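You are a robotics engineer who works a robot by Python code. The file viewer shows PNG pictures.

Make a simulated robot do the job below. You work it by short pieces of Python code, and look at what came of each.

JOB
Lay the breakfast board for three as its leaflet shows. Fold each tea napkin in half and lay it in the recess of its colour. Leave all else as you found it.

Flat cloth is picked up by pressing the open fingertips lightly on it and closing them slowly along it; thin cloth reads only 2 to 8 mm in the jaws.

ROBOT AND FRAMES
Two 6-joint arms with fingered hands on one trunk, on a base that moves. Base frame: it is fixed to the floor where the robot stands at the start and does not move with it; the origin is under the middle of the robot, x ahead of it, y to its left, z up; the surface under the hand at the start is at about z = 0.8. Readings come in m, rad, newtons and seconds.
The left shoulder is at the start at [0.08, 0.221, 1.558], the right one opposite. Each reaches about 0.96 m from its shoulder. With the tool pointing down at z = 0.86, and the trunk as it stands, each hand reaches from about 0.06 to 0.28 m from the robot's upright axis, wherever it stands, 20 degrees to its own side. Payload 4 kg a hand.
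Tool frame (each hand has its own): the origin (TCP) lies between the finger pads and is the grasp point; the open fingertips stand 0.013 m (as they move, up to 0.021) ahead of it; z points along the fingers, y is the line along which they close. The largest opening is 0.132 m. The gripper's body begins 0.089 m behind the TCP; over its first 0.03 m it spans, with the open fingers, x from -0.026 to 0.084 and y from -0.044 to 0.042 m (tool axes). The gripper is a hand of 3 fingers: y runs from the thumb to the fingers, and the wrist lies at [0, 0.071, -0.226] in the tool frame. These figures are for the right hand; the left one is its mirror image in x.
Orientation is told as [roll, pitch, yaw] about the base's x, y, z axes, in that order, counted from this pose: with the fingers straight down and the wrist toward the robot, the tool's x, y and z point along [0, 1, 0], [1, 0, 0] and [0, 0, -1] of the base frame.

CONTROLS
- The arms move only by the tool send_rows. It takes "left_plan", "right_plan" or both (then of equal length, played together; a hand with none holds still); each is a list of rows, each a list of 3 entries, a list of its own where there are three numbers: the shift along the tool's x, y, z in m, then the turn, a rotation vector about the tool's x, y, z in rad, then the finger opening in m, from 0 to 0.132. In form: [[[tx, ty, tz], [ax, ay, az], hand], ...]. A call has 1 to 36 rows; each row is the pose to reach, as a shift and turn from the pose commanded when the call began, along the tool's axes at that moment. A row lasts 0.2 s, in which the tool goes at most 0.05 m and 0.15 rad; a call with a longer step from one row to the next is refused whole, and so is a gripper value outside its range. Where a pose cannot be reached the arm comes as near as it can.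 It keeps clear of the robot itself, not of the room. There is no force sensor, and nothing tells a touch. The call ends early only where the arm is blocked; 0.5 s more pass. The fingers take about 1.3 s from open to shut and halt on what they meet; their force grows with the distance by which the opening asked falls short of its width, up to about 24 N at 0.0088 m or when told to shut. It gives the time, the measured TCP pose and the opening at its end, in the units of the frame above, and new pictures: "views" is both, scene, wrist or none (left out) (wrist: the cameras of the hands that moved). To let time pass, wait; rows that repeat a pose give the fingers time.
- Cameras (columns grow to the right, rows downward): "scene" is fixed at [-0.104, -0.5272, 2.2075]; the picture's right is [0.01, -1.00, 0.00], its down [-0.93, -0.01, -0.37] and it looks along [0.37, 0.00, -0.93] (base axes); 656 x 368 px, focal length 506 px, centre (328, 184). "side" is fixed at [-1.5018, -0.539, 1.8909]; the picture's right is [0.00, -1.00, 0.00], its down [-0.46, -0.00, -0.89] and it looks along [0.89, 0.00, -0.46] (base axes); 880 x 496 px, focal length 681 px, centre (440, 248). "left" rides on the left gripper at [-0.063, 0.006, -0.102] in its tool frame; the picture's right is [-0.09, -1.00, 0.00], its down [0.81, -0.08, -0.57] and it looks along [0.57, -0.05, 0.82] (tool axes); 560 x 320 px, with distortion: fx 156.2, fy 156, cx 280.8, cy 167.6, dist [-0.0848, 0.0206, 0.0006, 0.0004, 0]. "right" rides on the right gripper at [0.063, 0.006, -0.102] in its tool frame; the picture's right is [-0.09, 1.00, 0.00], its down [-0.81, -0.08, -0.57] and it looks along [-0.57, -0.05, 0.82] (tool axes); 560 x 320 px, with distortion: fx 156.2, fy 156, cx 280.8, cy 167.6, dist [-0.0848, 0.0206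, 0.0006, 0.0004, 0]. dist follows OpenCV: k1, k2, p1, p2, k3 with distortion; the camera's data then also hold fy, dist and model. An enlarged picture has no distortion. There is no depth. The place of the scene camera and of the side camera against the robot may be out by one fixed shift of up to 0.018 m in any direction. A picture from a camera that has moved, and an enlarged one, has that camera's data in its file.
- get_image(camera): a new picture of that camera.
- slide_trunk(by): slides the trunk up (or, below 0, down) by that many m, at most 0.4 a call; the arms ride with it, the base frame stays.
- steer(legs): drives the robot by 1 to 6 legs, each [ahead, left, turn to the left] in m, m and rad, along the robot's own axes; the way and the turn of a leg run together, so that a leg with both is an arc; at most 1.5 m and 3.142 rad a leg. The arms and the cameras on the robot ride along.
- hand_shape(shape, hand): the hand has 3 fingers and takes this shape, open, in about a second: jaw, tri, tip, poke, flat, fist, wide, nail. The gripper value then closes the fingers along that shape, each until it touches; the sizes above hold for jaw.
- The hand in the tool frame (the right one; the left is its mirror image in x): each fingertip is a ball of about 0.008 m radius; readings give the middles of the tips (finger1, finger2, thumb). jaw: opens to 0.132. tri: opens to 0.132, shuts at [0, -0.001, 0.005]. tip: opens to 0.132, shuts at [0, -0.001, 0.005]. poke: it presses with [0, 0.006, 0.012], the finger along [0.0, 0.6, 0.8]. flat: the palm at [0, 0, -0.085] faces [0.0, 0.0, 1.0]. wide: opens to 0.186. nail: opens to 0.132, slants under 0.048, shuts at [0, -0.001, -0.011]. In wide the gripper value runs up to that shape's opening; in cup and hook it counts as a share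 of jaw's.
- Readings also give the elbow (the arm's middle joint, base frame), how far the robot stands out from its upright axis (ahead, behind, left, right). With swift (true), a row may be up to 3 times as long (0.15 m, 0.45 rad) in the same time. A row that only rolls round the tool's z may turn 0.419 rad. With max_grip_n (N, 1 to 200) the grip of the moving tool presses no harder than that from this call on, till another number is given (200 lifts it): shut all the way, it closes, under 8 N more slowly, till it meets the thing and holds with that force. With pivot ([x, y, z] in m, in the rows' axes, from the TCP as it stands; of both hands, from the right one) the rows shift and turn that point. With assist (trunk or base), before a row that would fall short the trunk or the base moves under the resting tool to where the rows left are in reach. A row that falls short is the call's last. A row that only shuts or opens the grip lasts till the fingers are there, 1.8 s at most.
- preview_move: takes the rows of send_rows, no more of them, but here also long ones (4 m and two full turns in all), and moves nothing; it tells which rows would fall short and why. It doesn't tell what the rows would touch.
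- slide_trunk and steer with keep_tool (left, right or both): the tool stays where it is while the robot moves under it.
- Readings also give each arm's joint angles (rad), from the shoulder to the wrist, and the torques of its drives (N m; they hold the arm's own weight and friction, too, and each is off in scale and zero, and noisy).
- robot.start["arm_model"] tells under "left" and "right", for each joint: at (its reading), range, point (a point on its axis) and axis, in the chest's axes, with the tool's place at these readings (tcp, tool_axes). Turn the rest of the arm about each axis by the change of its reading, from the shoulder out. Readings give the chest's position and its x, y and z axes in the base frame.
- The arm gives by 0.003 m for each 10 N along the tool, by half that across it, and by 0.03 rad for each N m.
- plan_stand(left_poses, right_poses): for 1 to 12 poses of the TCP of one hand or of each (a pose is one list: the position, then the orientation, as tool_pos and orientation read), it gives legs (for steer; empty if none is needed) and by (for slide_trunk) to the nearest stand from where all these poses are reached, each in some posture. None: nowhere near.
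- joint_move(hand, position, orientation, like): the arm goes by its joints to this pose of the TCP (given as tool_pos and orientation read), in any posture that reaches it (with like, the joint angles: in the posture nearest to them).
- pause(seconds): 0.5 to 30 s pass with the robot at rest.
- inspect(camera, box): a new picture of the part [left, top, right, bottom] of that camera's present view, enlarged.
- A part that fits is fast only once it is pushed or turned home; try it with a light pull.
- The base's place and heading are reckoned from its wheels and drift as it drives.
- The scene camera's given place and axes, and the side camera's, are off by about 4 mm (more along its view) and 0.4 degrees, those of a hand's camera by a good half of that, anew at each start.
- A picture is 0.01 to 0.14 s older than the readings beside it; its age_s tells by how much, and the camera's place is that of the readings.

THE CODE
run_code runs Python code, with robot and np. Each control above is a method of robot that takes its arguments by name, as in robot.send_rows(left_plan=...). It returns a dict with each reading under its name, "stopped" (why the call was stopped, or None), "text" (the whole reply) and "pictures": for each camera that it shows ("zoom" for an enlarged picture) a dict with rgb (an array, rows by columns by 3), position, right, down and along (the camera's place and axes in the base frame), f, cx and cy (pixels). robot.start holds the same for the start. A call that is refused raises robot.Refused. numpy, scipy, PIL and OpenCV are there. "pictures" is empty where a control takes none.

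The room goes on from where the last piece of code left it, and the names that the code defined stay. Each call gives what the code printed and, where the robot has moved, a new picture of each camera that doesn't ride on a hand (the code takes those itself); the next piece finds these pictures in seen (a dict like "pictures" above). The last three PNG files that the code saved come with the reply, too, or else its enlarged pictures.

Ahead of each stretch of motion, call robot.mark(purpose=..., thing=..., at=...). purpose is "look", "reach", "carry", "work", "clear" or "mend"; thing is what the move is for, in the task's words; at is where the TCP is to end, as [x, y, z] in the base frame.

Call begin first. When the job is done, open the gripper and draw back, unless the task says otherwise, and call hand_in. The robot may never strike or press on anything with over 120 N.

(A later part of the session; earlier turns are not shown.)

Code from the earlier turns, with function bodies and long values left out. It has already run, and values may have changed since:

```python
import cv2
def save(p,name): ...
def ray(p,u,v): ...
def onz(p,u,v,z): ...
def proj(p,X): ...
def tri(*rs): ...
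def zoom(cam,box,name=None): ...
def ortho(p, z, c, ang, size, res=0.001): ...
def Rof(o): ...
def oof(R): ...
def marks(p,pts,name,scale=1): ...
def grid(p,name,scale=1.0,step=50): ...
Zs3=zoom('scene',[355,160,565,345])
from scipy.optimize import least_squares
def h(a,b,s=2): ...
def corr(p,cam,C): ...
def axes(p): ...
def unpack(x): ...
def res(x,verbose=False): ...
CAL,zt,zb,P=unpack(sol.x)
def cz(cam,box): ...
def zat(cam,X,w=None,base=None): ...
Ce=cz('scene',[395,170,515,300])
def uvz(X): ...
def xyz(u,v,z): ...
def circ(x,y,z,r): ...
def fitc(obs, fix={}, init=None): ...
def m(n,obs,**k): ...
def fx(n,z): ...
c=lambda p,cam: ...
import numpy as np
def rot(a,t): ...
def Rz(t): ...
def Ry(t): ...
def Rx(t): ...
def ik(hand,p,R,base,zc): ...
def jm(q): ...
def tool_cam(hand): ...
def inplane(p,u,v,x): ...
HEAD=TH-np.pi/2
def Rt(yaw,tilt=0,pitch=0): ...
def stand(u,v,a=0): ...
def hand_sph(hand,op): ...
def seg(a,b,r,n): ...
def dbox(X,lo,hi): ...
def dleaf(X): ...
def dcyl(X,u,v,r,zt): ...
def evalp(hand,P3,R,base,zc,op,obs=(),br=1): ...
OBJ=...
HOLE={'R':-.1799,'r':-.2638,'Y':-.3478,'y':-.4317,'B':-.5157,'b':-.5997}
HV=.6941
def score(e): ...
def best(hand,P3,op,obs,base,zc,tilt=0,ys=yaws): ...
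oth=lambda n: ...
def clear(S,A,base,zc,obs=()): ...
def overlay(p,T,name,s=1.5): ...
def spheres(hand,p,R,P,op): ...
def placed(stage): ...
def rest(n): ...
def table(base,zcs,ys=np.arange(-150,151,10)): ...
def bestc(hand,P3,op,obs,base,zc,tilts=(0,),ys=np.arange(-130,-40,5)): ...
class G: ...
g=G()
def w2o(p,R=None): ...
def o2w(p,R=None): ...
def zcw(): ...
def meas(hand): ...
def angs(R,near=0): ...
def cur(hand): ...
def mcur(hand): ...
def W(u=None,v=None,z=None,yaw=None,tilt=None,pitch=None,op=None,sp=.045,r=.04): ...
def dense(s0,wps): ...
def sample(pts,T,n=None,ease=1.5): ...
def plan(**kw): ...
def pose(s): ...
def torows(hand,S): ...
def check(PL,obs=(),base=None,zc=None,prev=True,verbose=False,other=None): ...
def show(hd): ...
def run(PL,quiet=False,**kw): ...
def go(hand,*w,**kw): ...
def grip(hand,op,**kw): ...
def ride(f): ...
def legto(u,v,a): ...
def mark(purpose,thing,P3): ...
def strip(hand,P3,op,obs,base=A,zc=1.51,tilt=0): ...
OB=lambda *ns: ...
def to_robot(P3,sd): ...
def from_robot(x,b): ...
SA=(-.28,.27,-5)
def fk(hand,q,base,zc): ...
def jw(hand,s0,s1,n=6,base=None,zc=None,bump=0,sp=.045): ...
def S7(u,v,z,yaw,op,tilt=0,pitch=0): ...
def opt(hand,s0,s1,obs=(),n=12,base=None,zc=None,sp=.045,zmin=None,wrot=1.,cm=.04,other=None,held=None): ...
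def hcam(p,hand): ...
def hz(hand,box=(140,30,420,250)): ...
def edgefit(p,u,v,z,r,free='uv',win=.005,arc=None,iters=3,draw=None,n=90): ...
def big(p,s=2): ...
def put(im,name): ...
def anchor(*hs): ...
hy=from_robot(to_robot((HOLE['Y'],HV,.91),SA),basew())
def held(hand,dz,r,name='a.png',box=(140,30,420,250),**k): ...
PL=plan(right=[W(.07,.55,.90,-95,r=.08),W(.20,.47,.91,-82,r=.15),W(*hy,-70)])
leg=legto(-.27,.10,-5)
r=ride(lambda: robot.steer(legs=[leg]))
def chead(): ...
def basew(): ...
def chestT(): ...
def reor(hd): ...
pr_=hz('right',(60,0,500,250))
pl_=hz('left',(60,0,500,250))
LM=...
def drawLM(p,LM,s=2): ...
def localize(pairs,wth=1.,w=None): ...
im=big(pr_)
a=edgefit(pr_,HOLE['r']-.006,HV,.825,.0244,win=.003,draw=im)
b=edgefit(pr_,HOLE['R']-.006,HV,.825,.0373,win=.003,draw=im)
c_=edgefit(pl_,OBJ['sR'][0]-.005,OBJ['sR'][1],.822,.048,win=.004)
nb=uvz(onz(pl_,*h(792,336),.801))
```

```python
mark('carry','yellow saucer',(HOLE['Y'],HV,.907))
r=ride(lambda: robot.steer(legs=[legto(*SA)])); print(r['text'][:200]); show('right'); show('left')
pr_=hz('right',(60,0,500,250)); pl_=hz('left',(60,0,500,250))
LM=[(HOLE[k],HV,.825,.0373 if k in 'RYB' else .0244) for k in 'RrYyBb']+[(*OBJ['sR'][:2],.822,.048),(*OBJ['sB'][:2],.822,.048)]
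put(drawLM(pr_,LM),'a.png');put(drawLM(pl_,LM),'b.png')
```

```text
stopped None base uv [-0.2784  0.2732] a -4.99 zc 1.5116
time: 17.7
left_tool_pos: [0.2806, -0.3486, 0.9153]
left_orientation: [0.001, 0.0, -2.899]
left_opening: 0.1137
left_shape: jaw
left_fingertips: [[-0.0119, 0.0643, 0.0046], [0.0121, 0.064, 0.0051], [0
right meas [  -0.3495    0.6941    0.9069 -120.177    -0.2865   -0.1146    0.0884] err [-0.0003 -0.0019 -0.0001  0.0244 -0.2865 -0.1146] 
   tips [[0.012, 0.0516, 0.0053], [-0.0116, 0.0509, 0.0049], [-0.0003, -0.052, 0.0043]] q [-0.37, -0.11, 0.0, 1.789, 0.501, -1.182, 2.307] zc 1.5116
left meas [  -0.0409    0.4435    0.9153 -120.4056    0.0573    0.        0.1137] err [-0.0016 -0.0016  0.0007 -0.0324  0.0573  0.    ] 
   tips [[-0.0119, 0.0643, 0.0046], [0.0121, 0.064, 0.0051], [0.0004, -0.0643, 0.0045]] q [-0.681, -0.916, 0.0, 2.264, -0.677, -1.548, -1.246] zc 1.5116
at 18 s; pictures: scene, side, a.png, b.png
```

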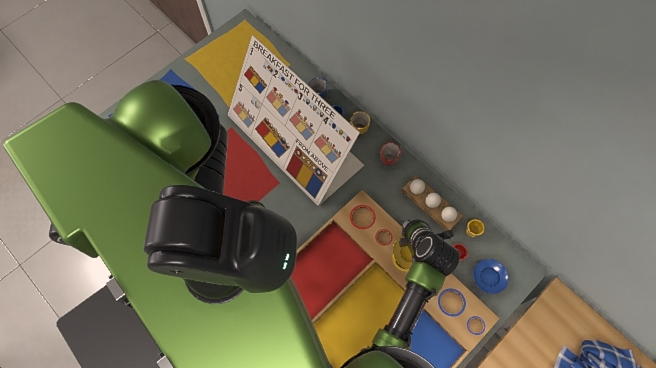

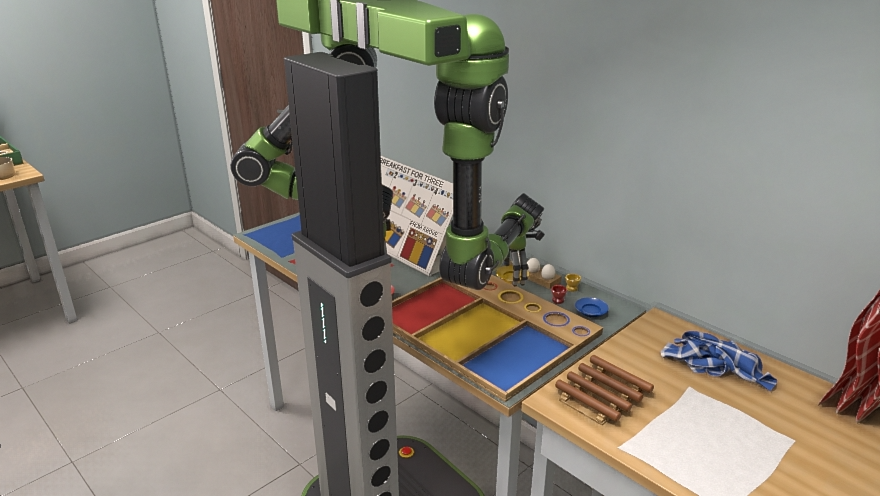

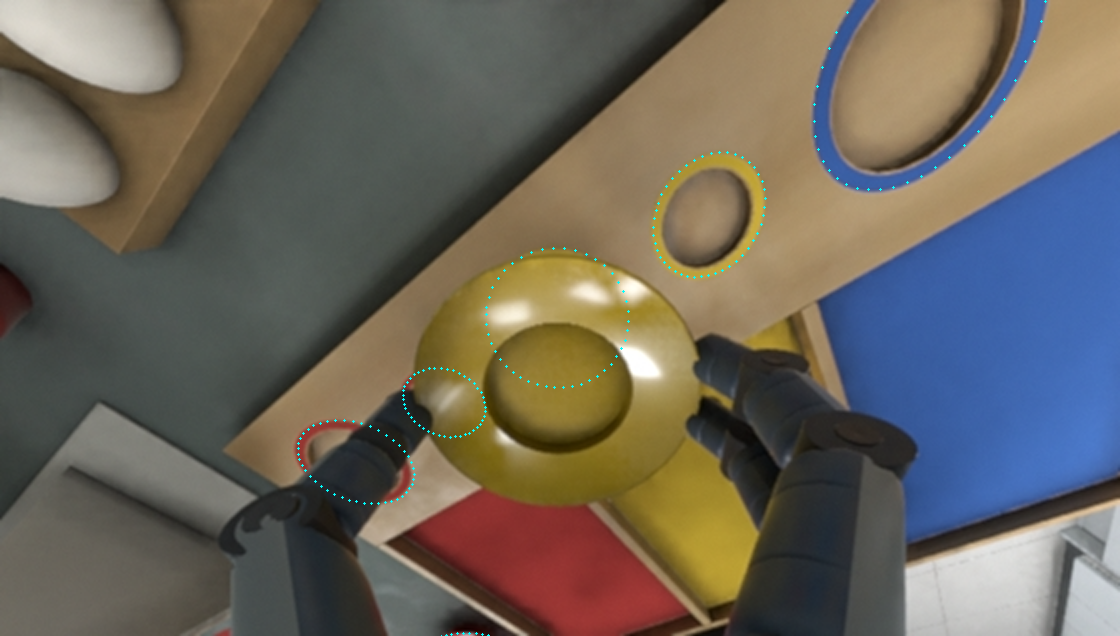

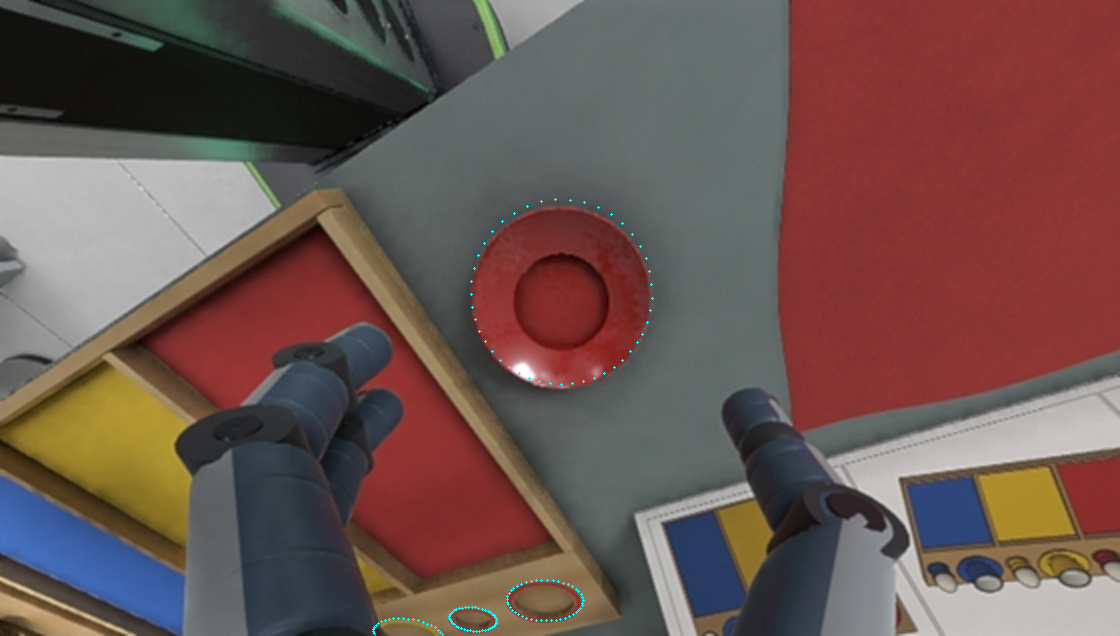

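```python
im=big(pr_)
a=edgefit(pr_,HOLE['y'],HV,.825,.0244,win=.0025,draw=im); b=edgefit(pr_,HOLE['B'],HV,.825,.0373,win=.003,draw=im); d=edgefit(pr_,HOLE['R'],HV,.825,.0373,win=.003,draw=im)
print(a,b,d); print('free z',edgefit(pr_,HOLE['y'],HV,.825,.0244,'uvz',win=.0025),edgefit(pr_,HOLE['B'],HV,.825,.0373,'uvz',win=.003))
c_=edgefit(pl_,*OBJ['sR'][:2],.822,.048,win=.005); print('left sR',c_,edgefit(pl_,*OBJ['sR'][:2],.822,.048,'uvz',win=.005),edgefit(pl_,HOLE['R'],HV,.825,.0373,win=.003))
_,_,off=held('right',0,.048)
m_=mcur('right')
ps=zat('side',xyz(*m_[:3]),110); im=big(ps,1.5); print('side',edgefit(ps,*m_[:3],.048,win=.004,draw=im),m_[:3]); put(im,'b.png')
ps=zat('scene',xyz(*m_[:3]),110); im=big(ps,2); print('scene',edgefit(ps,*m_[:3],.048,win=.004,draw=im)); put(im,'c.png')
```

```text
(array([-0.4309,  0.6939,  0.825 ,  0.0244]), 0.11, 1.0) (array([-0.5152,  0.6933,  0.825 ,  0.0373]), 0.18, 0.91) (array([-0.178 ,  0.6951,  0.825 ,  0.0373]), 0.19, 0.67)
free z (array([-0.4307,  0.6942,  0.8261,  0.0244]), 0.02, 1.0) (array([-0.5141,  0.6943,  0.8273,  0.0373]), 0.03, 1.0)
left sR (array([-0.0435,  0.4416,  0.822 ,  0.048 ]), 0.1, 0.97) (array([-0.0435,  0.4417,  0.8216,  0.048 ]), 0.15, 0.99) (array([-0.1816,  0.6953,  0.825 ,  0.0373]), 0.41, 0.6)
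held offset uvz [ 0.0006 -0.0001  0.0005] (0.2, 0.74) | fixed z [ 0.0009 -0.0003] (0.34, 0.78)
side (array([-0.3502,  0.6937,  0.9069,  0.048 ]), 0.48, 0.59) [-0.3495  0.6941  0.9069]
scene (array([-0.35  ,  0.6935,  0.9069,  0.048 ]), 1.0, 0.44)
at 18 s; pictures: a.png, b.png, c.png
```

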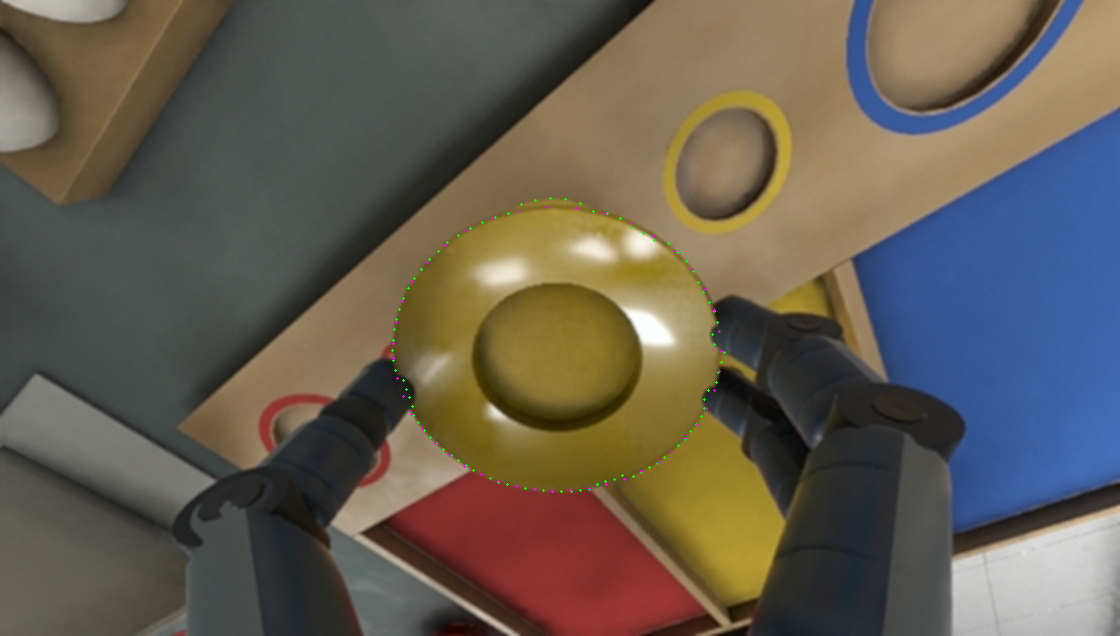

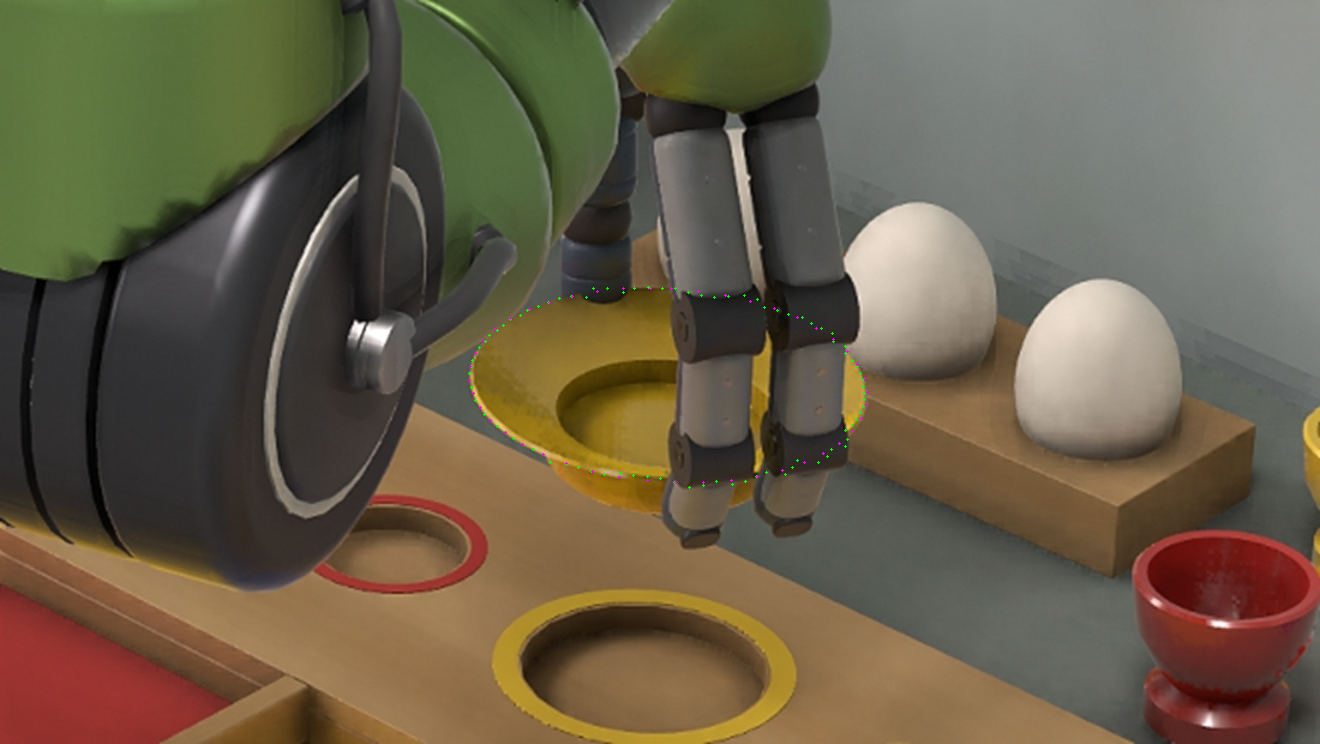

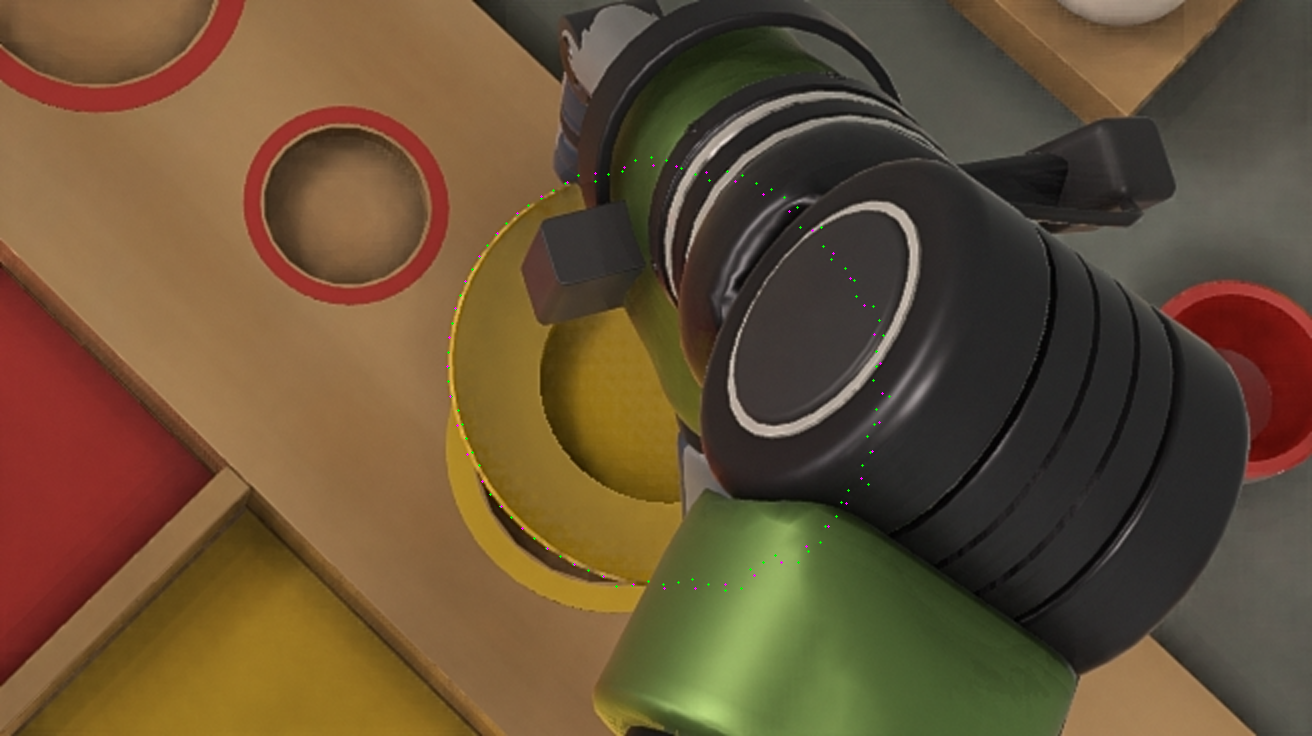

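```python
localize([((HOLE['y'],HV),a[0]),((HOLE['R'],HV),(HOLE['R']+.0007,HV+.0008)),((HOLE['B'],HV),(HOLE['B']+.001,HV)),(OBJ['sR'],(OBJ['sR'][0],OBJ['sR'][1]+.0015))])
def setcmd(hd,P3): g.cmd[hd]=(w2o(xyz(*P3)),g.cmd[hd][1])
setcmd('right',(-.3501,.6936,.907))
mark('carry','yellow saucer',(HOLE['Y'],HV,.8405))
go('right',W(HOLE['Y'],HV,.858,sp=.025,r=.005),W(z=.8405,sp=.007))
m_=mcur('right')
ps=zat('side',xyz(*m_[:3]),110); im=big(ps,1.5); print('side',edgefit(ps,*m_[:3],.048,win=.003,draw=im)); put(im,'b.png')
held('right',0,.048);
```

```text
shift [0.0006 0.0005] deg -0.10 res mm [ 0.1 -0.5 -0.2 -0.1 -0.2 -0.4  0.3  1.1] base [-0.2797  0.2727] -4.90
right meas [  -0.3485    0.6934    0.8414 -120.079    -0.2865   -0.1146    0.0883] err [-0.0007 -0.0007  0.0009  0.0244 -0.2865 -0.1146] 
   tips [[0.012, 0.0516, 0.0053], [-0.0116, 0.0509, 0.0049], [-0.0003, -0.052, 0.0043]] q [-0.375, -0.089, 0.0, 1.571, 0.548, -1.009, 2.203] zc 1.5116
side (array([-0.3488,  0.6921,  0.8414,  0.048 ]), 0.37, 0.7)
held offset uvz [-0.0001  0.0004 -0.0017] (0.1, 0.8) | fixed z [-0.0005  0.0005] (0.8, 0.48)
at 19 s; pictures: scene, side, b.png, a.png
```

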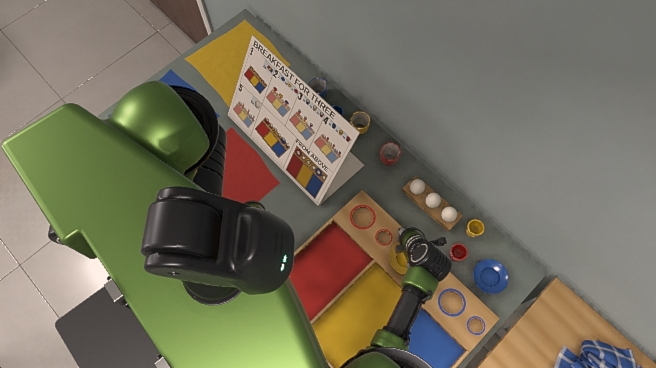

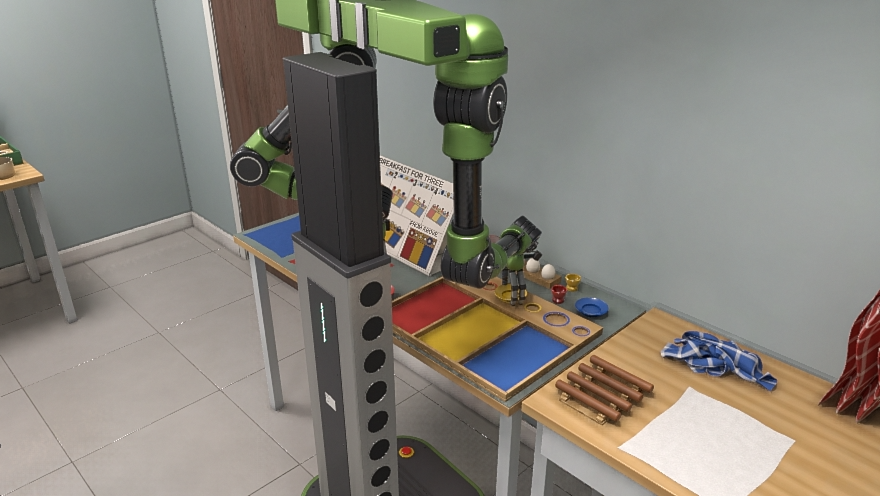

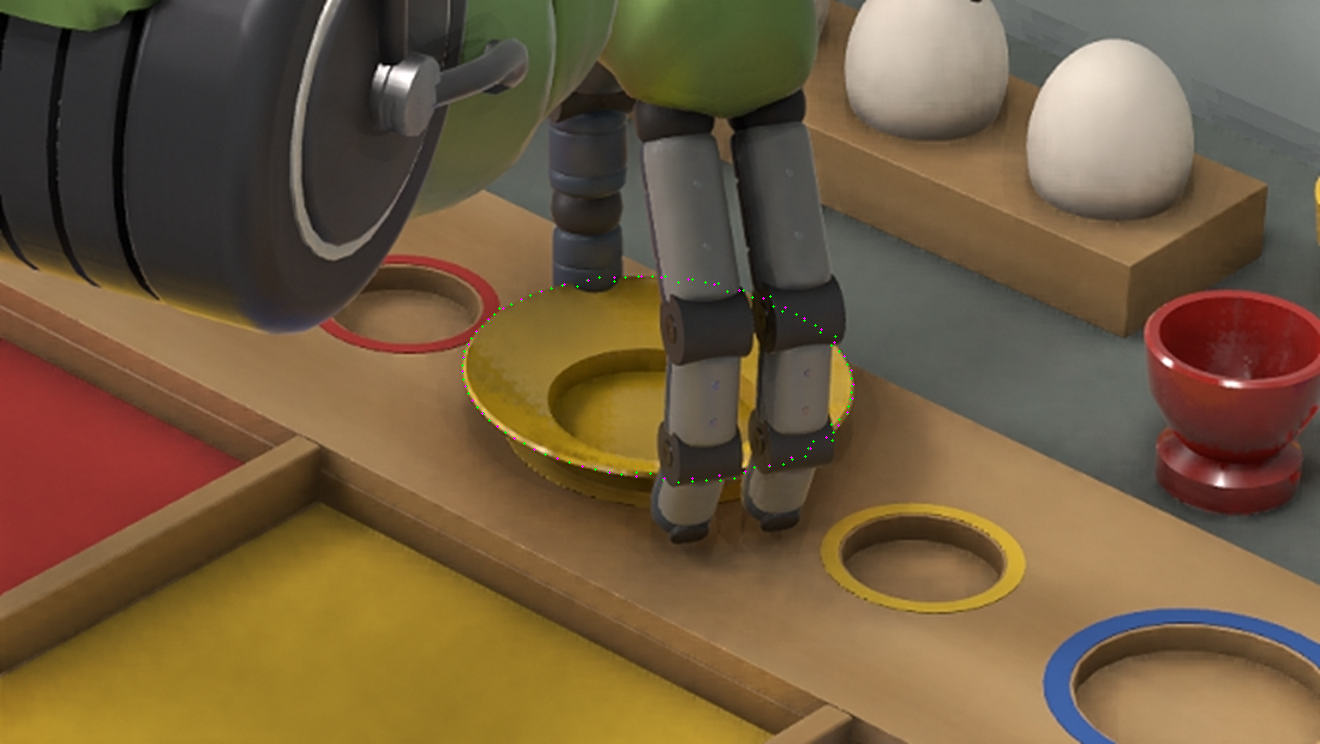

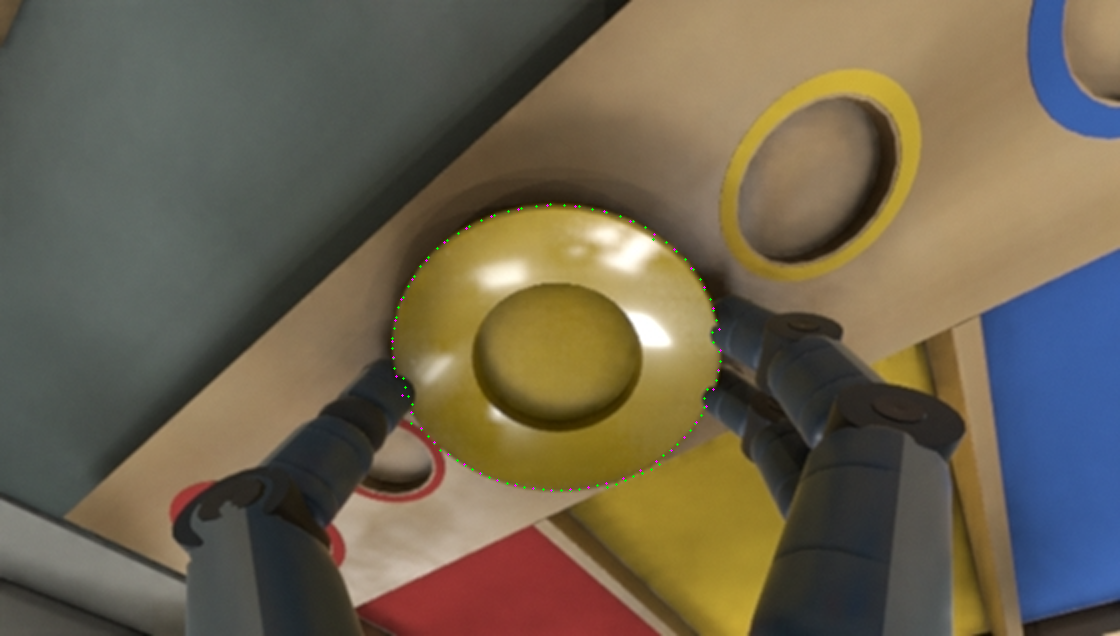

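```python
CAMT={'right':np.array([.063,.006,-.102]),'left':np.array([-.063,.006,-.102])}
def tcp_from_cam(praw,hand):
    return uvz(o2w(np.array(praw['position'])-meas(hand)[1]@CAMT[hand]))
mark('clear','yellow saucer',(HOLE['Y'],HV,.88))
grip('right',.114,quiet=True)
PL=plan(right=[W(z=.90,sp=.03,r=.035),W(-.47,.77,.905,-126,r=.06),W(*OBJ['sB'][:2],.868,-130,sp=.04)])
check(PL,OB('eR','eY','sB','g3')+[(HOLE['Y'],HV,.048,.839)])
mark('reach','blue saucer',(*OBJ['sB'][:2],.823))
run(PL)
raw=zoom('right',(140,30,420,250)); p=hcam(raw,'right'); print('tcp from cam',tcp_from_cam(raw,'right'))
im=big(p); print(edgefit(p,*OBJ['sB'][:2],.822,.048,draw=im),edgefit(p,*OBJ['sB'][:2],.822,.048,'uvz')); put(im,'a.png')
ps=zat('side',xyz(HOLE['Y'],HV,.84),110); im=big(ps,1.5); print('side Y',edgefit(ps,HOLE['Y'],HV,.839,.048,win=.003,draw=im)); put(im,'b.png')
ps=zat('scene',xyz(HOLE['Y'],HV,.84),110); im=big(ps,1.5); print('scene Y',edgefit(ps,HOLE['Y'],HV,.839,.048,win=.003,draw=im)); put(im,'c.png')
```

```text
right 9 rows {'wall': (78, 9), 'leaf': (225, 2), 'table': (110, 1), 'col': (41, 2), 'obj': (9, 1)} jm [1.5  1.06 0.82 2.21 0.73 0.74] |q6|min 1.04 dq 0.13
arm-arm 267 mm row 5
preview: every row is in reach
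right meas [  -0.5439    0.8256    0.8686 -130.1634   -0.2865   -0.1719    0.1141] err [ 0.0003 -0.0001  0.0006 -0.1634 -0.2865 -0.1719] 
   tips [[0.0121, 0.0636, 0.0049], [-0.0123, 0.064, 0.005], [-0.0001, -0.0664, 0.0042]] q [0.119, 0.222, 0.0, 1.288, 0.649, -1.215, 1.927] zc 1.5124
tcp from cam [-0.547   0.8262  0.8696]
(array([-0.5447,  0.8258,  0.822 ,  0.048 ]), 0.1, 0.96) (array([-0.5446,  0.8257,  0.8218,  0.048 ]), 0.11, 0.96)
side Y (array([-0.348 ,  0.6925,  0.839 ,  0.048 ]), 0.21, 0.88)
scene Y (array([-0.3481,  0.6923,  0.839 ,  0.048 ]), 0.07, 1.0)
at 23 s; pictures: scene, side, a.png, b.png, c.png
```

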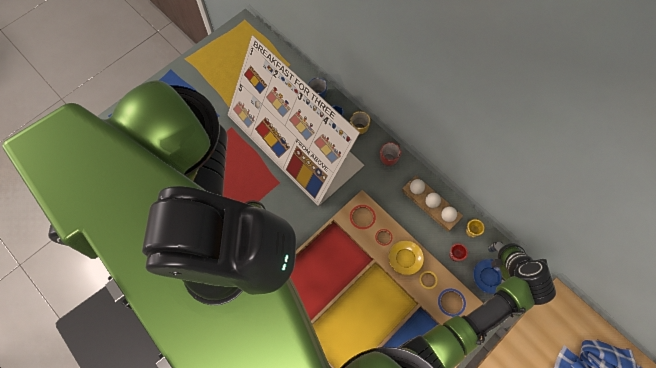

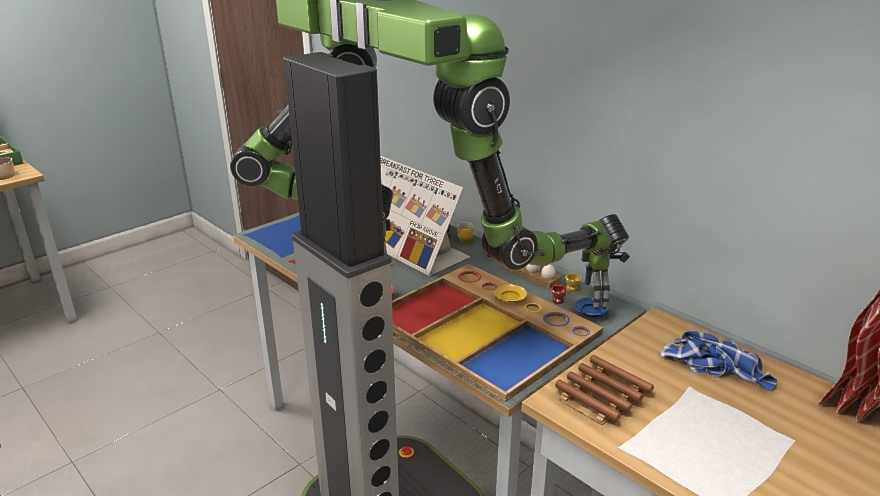

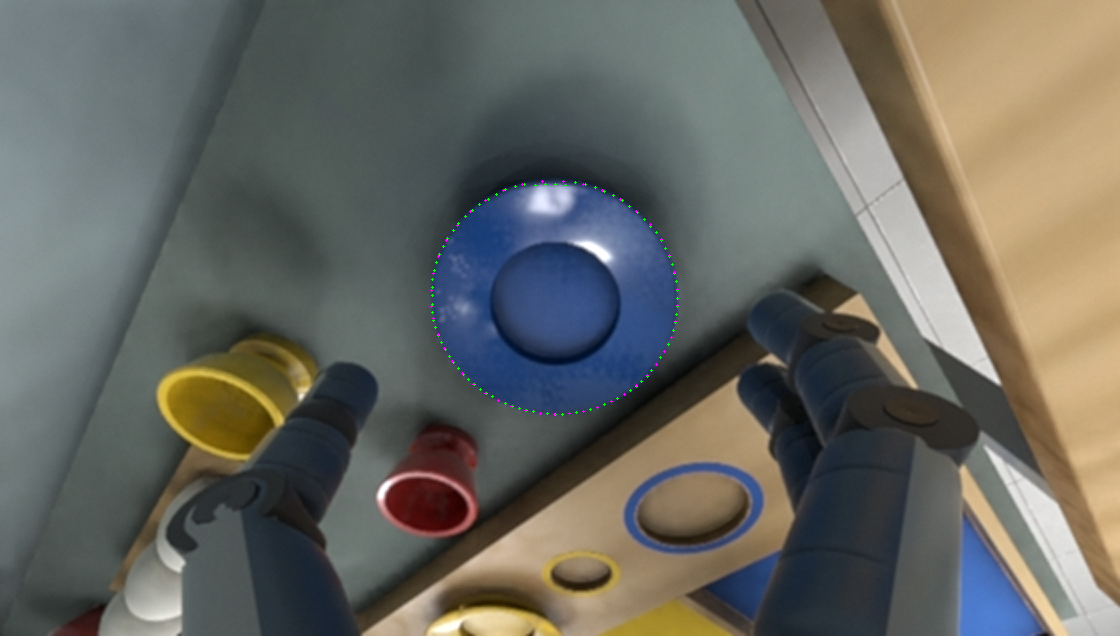

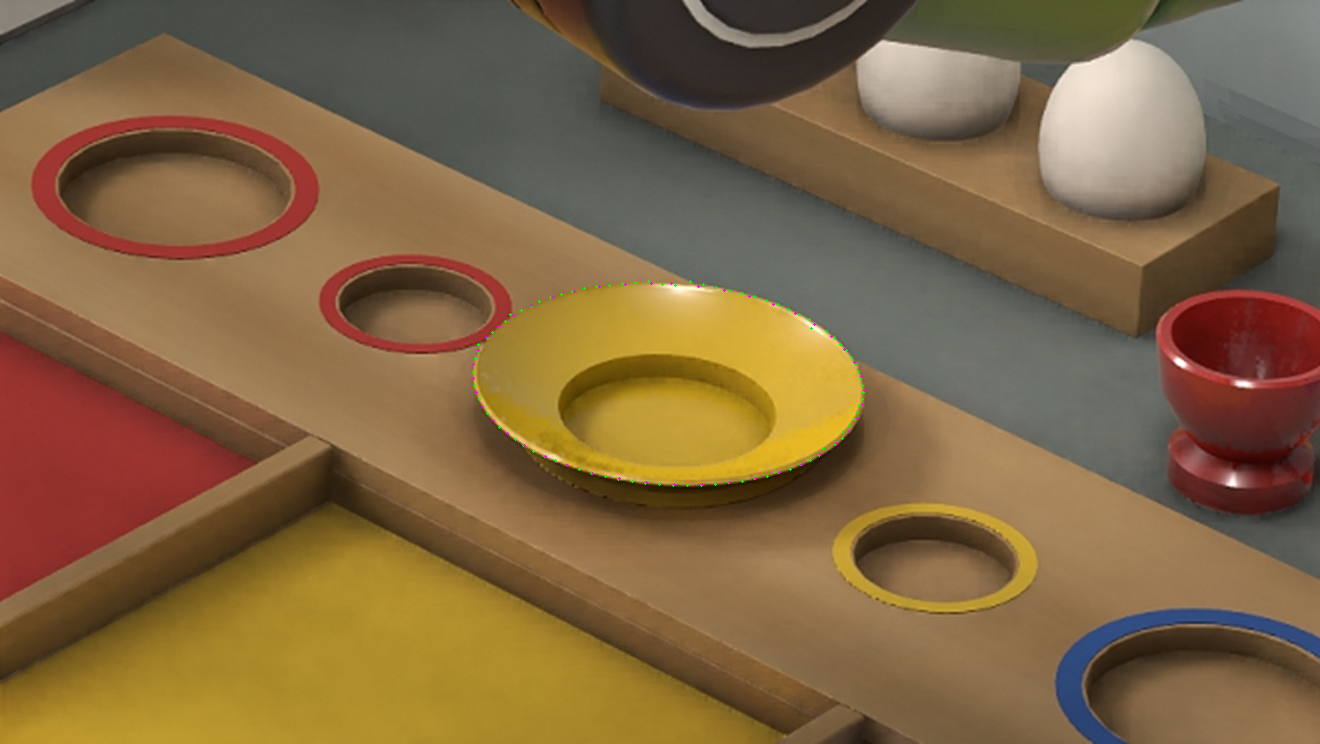

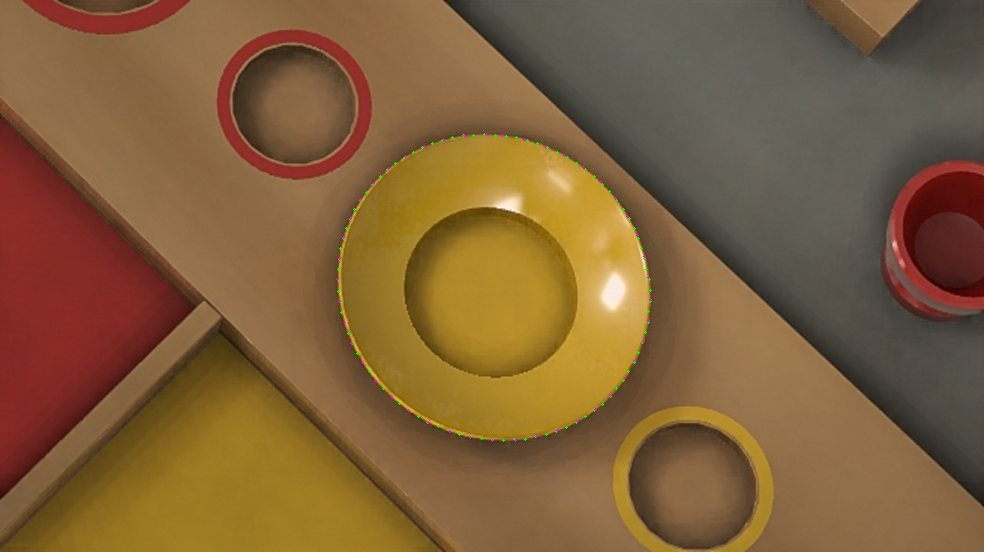

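```python
def hz(hand,box=(140,30,420,250),usecmd=True):
    raw=zoom(hand,box)
    if usecmd: raw=dict(raw); raw['position']=g.cmd[hand][0]+meas(hand)[1]@CAMT[hand]
    return hcam(raw,hand)
def held(hand,dz,r,name='a.png',box=(140,30,420,250),**k):
    p=hz(hand,box); im=big(p); m_=cur(hand)
    a=edgefit(p,m_[0],m_[1],m_[2]+dz,r,'uvz',draw=im,**k)
    print('held offset uvz',a[0][:3]-m_[:3],a[1:]); put(im,name); return p,im,a[0][:3]-m_[:3]
def fixedfit(P3,r,cams=('side','scene'),names=('b.png','c.png'),**k):
    out=[]
    for cam,nm in zip(cams,names):
        ps=zat(cam,xyz(*P3[:3]),110); im=big(ps,1.25 if cam=='side' else 1.5); a=edgefit(ps,*P3[:3],r,draw=im,**{'win':.003,**k}); print(cam,a); put(im,nm); out.append(a[0])
    return out
p=hz('right'); a=edgefit(p,*OBJ['sB'][:2],.822,.048); print(a)
tg=(a[0][:2]+np.array(OBJ['sB'][:2]))/2
go('right',W(*tg,.823,sp=.02))
grip('right',.08,max_grip_n=10)
assert .085<g.st['right_opening']<.097
held('right',-.001,.048)
mark('carry','blue saucer',(HOLE['B'],HV,.8405))
go('right',W(z=.868,sp=.018,r=.02),W(HOLE['B'],HV+.01,.872,-125,sp=.035,r=.015),W(HOLE['B'],HV,.856,sp=.015))
p,im,off=held('right',0,.048)
print([edgefit(p,HOLE[k],HV,.825,.0244,win=.003,draw=im) for k in 'b']); put(im,'a.png')
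o=fixedfit(cur('right'),.048)
```

```text
(array([-0.542,  0.826,  0.822,  0.048]), 0.59, 0.59)
right meas [  -0.544     0.8245    0.825  -130.1634   -0.2865   -0.1719    0.1141] err [-0.0009 -0.0013  0.002  -0.1634 -0.2865 -0.1719] 
   tips [[0.0121, 0.0636, 0.0049], [-0.0123, 0.064, 0.005], [-0.0001, -0.0664, 0.0042]] q [0.117, 0.257, 0.0, 1.107, 0.689, -1.098, 1.829] zc 1.5124
right meas [  -0.544     0.8245    0.8249 -130.1634   -0.2865   -0.1719    0.0872] err [-0.0009 -0.0013  0.0019 -0.1634 -0.2865 -0.1719] 
   tips [[0.0133, 0.0519, 0.0053], [-0.0121, 0.0521, 0.0048], [0.0003, -0.0528, 0.004]] q [0.119, 0.255, 0.0, 1.107, 0.689, -1.098, 1.827] zc 1.5124
held offset uvz [-0.0002 -0.0008 -0.0013] (0.1, 0.89)
right meas [  -0.5174    0.6921    0.8557 -124.8338   -0.2292    0.0573    0.0869] err [-0.0017 -0.002  -0.0003  0.1662 -0.2292  0.0573] 
   tips [[0.0133, 0.0519, 0.0053], [-0.0121, 0.0503, 0.0051], [0.0003, -0.0528, 0.004]] q [0.126, -0.131, 0.0, 1.656, 0.668, -1.286, 1.857] zc 1.5122
held offset uvz [-0.0001 -0.0006 -0.0013] (0.11, 0.82)
[(array([-0.5982,  0.6949,  0.825 ,  0.0244]), 0.1, 1.0)]
side (array([-0.5184,  0.6913,  0.856 ,  0.048 ]), 0.43, 0.57)
scene (array([-0.5176,  0.6921,  0.856 ,  0.048 ]), 0.32, 0.59)
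at 28 s; pictures: scene, side, a.png, b.png, c.png
```

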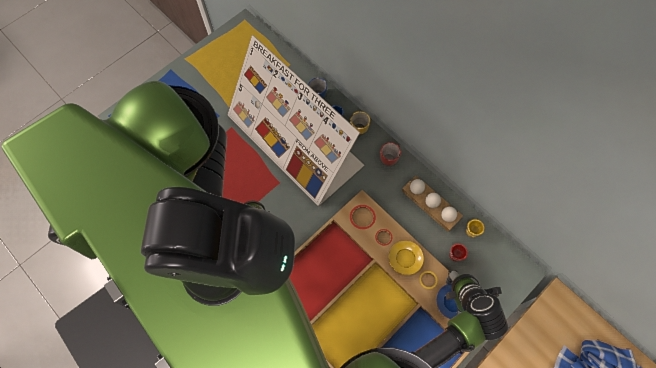

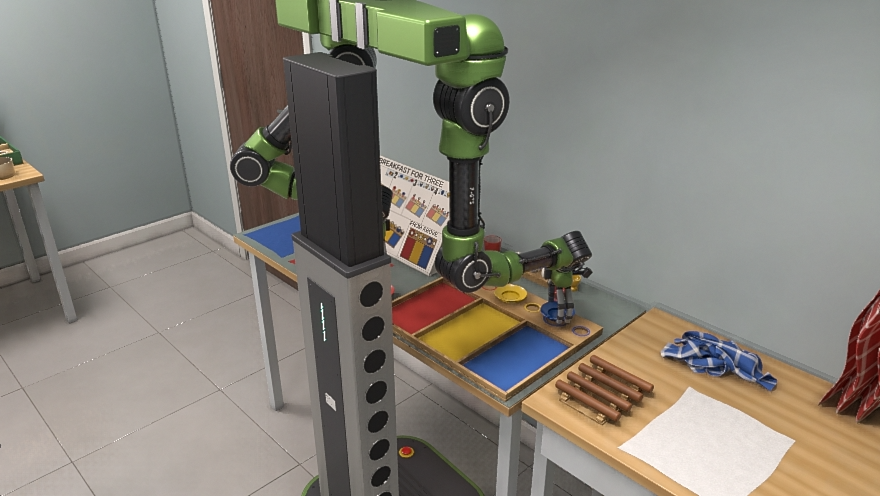

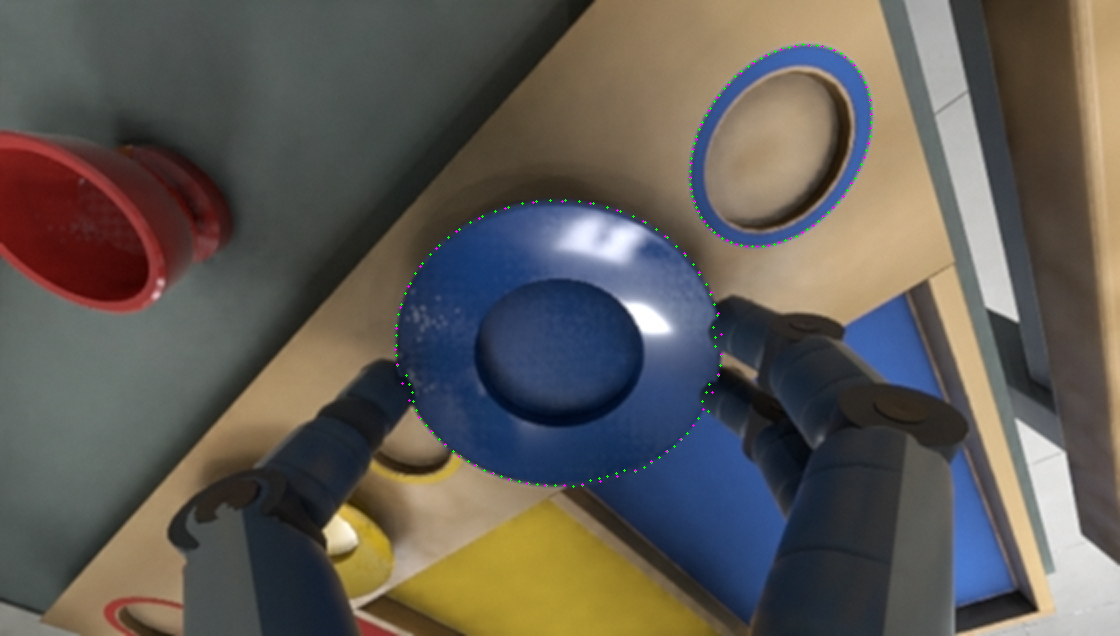

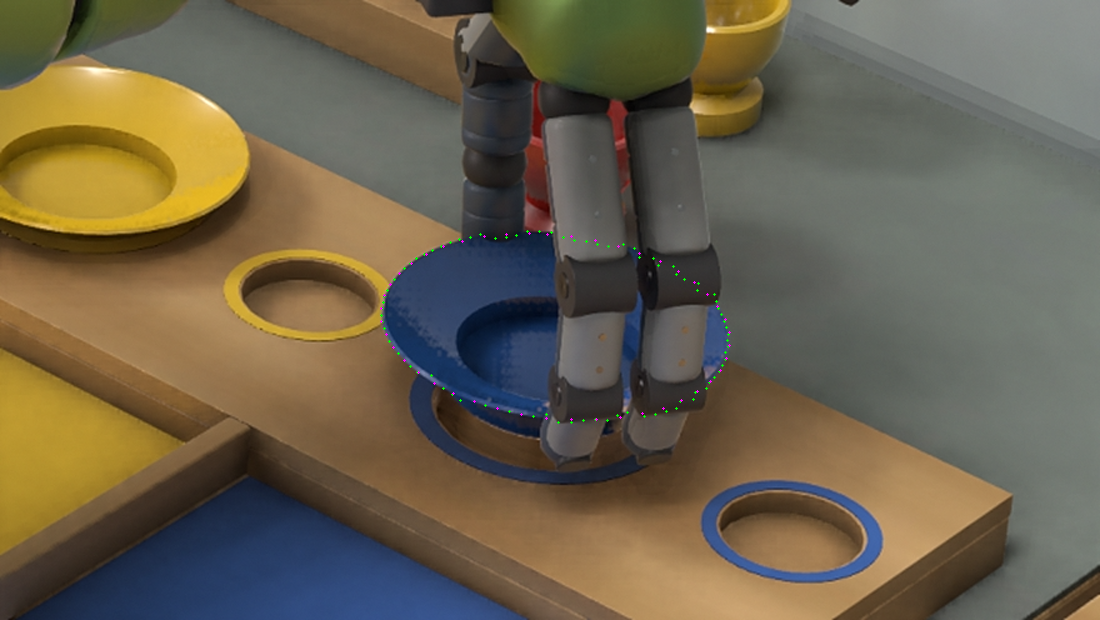

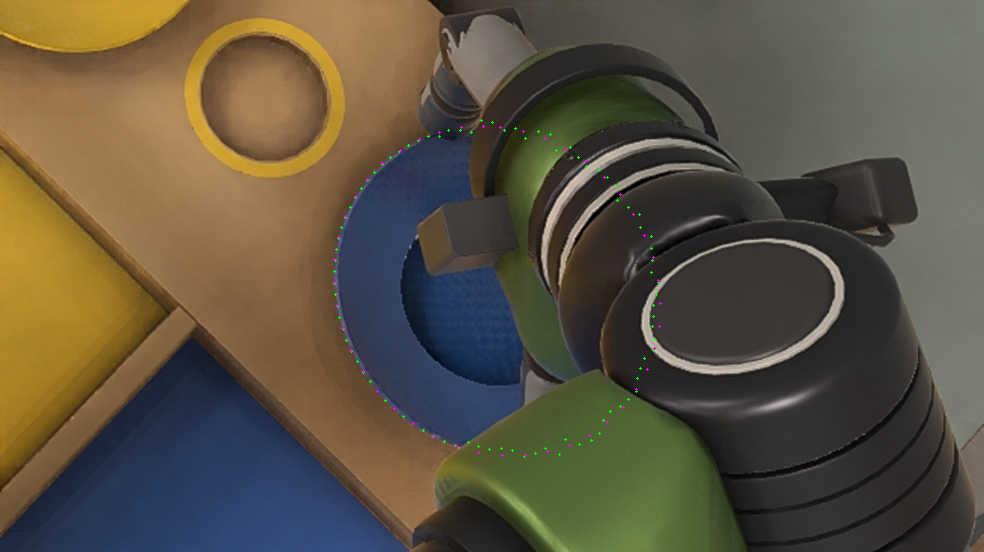

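```python
setcmd('right',(-.5174,.6925,.8560))
go('right',W(-.5158,.6943,.850,sp=.01,r=.003),W(z=.841,sp=.007))
p,im,off=held('right',0,.048)
o=fixedfit(cur('right')+np.r_[0,0,-.0013,0,0,0,0],.048)
```

```text
right meas [  -0.5153    0.6945    0.8415 -124.9489   -0.3438   -0.0573    0.0869] err [ 0.0005  0.0002  0.0005  0.0511 -0.3438 -0.0573] 
   tips [[0.0133, 0.0519, 0.0053], [-0.0121, 0.0503, 0.0051], [0.0003, -0.0528, 0.004]] q [0.119, -0.119, 0.0, 1.606, 0.675, -1.251, 1.836] zc 1.5122
held offset uvz [-0.0002 -0.0004 -0.0015] (0.1, 0.9)
side (array([-0.5141,  0.6969,  0.8397,  0.048 ]), 0.24, 0.58)
scene (array([-0.5159,  0.6949,  0.8397,  0.048 ]), 0.29, 0.58)
at 29 s; pictures: scene, side, a.png, b.png, c.png
```

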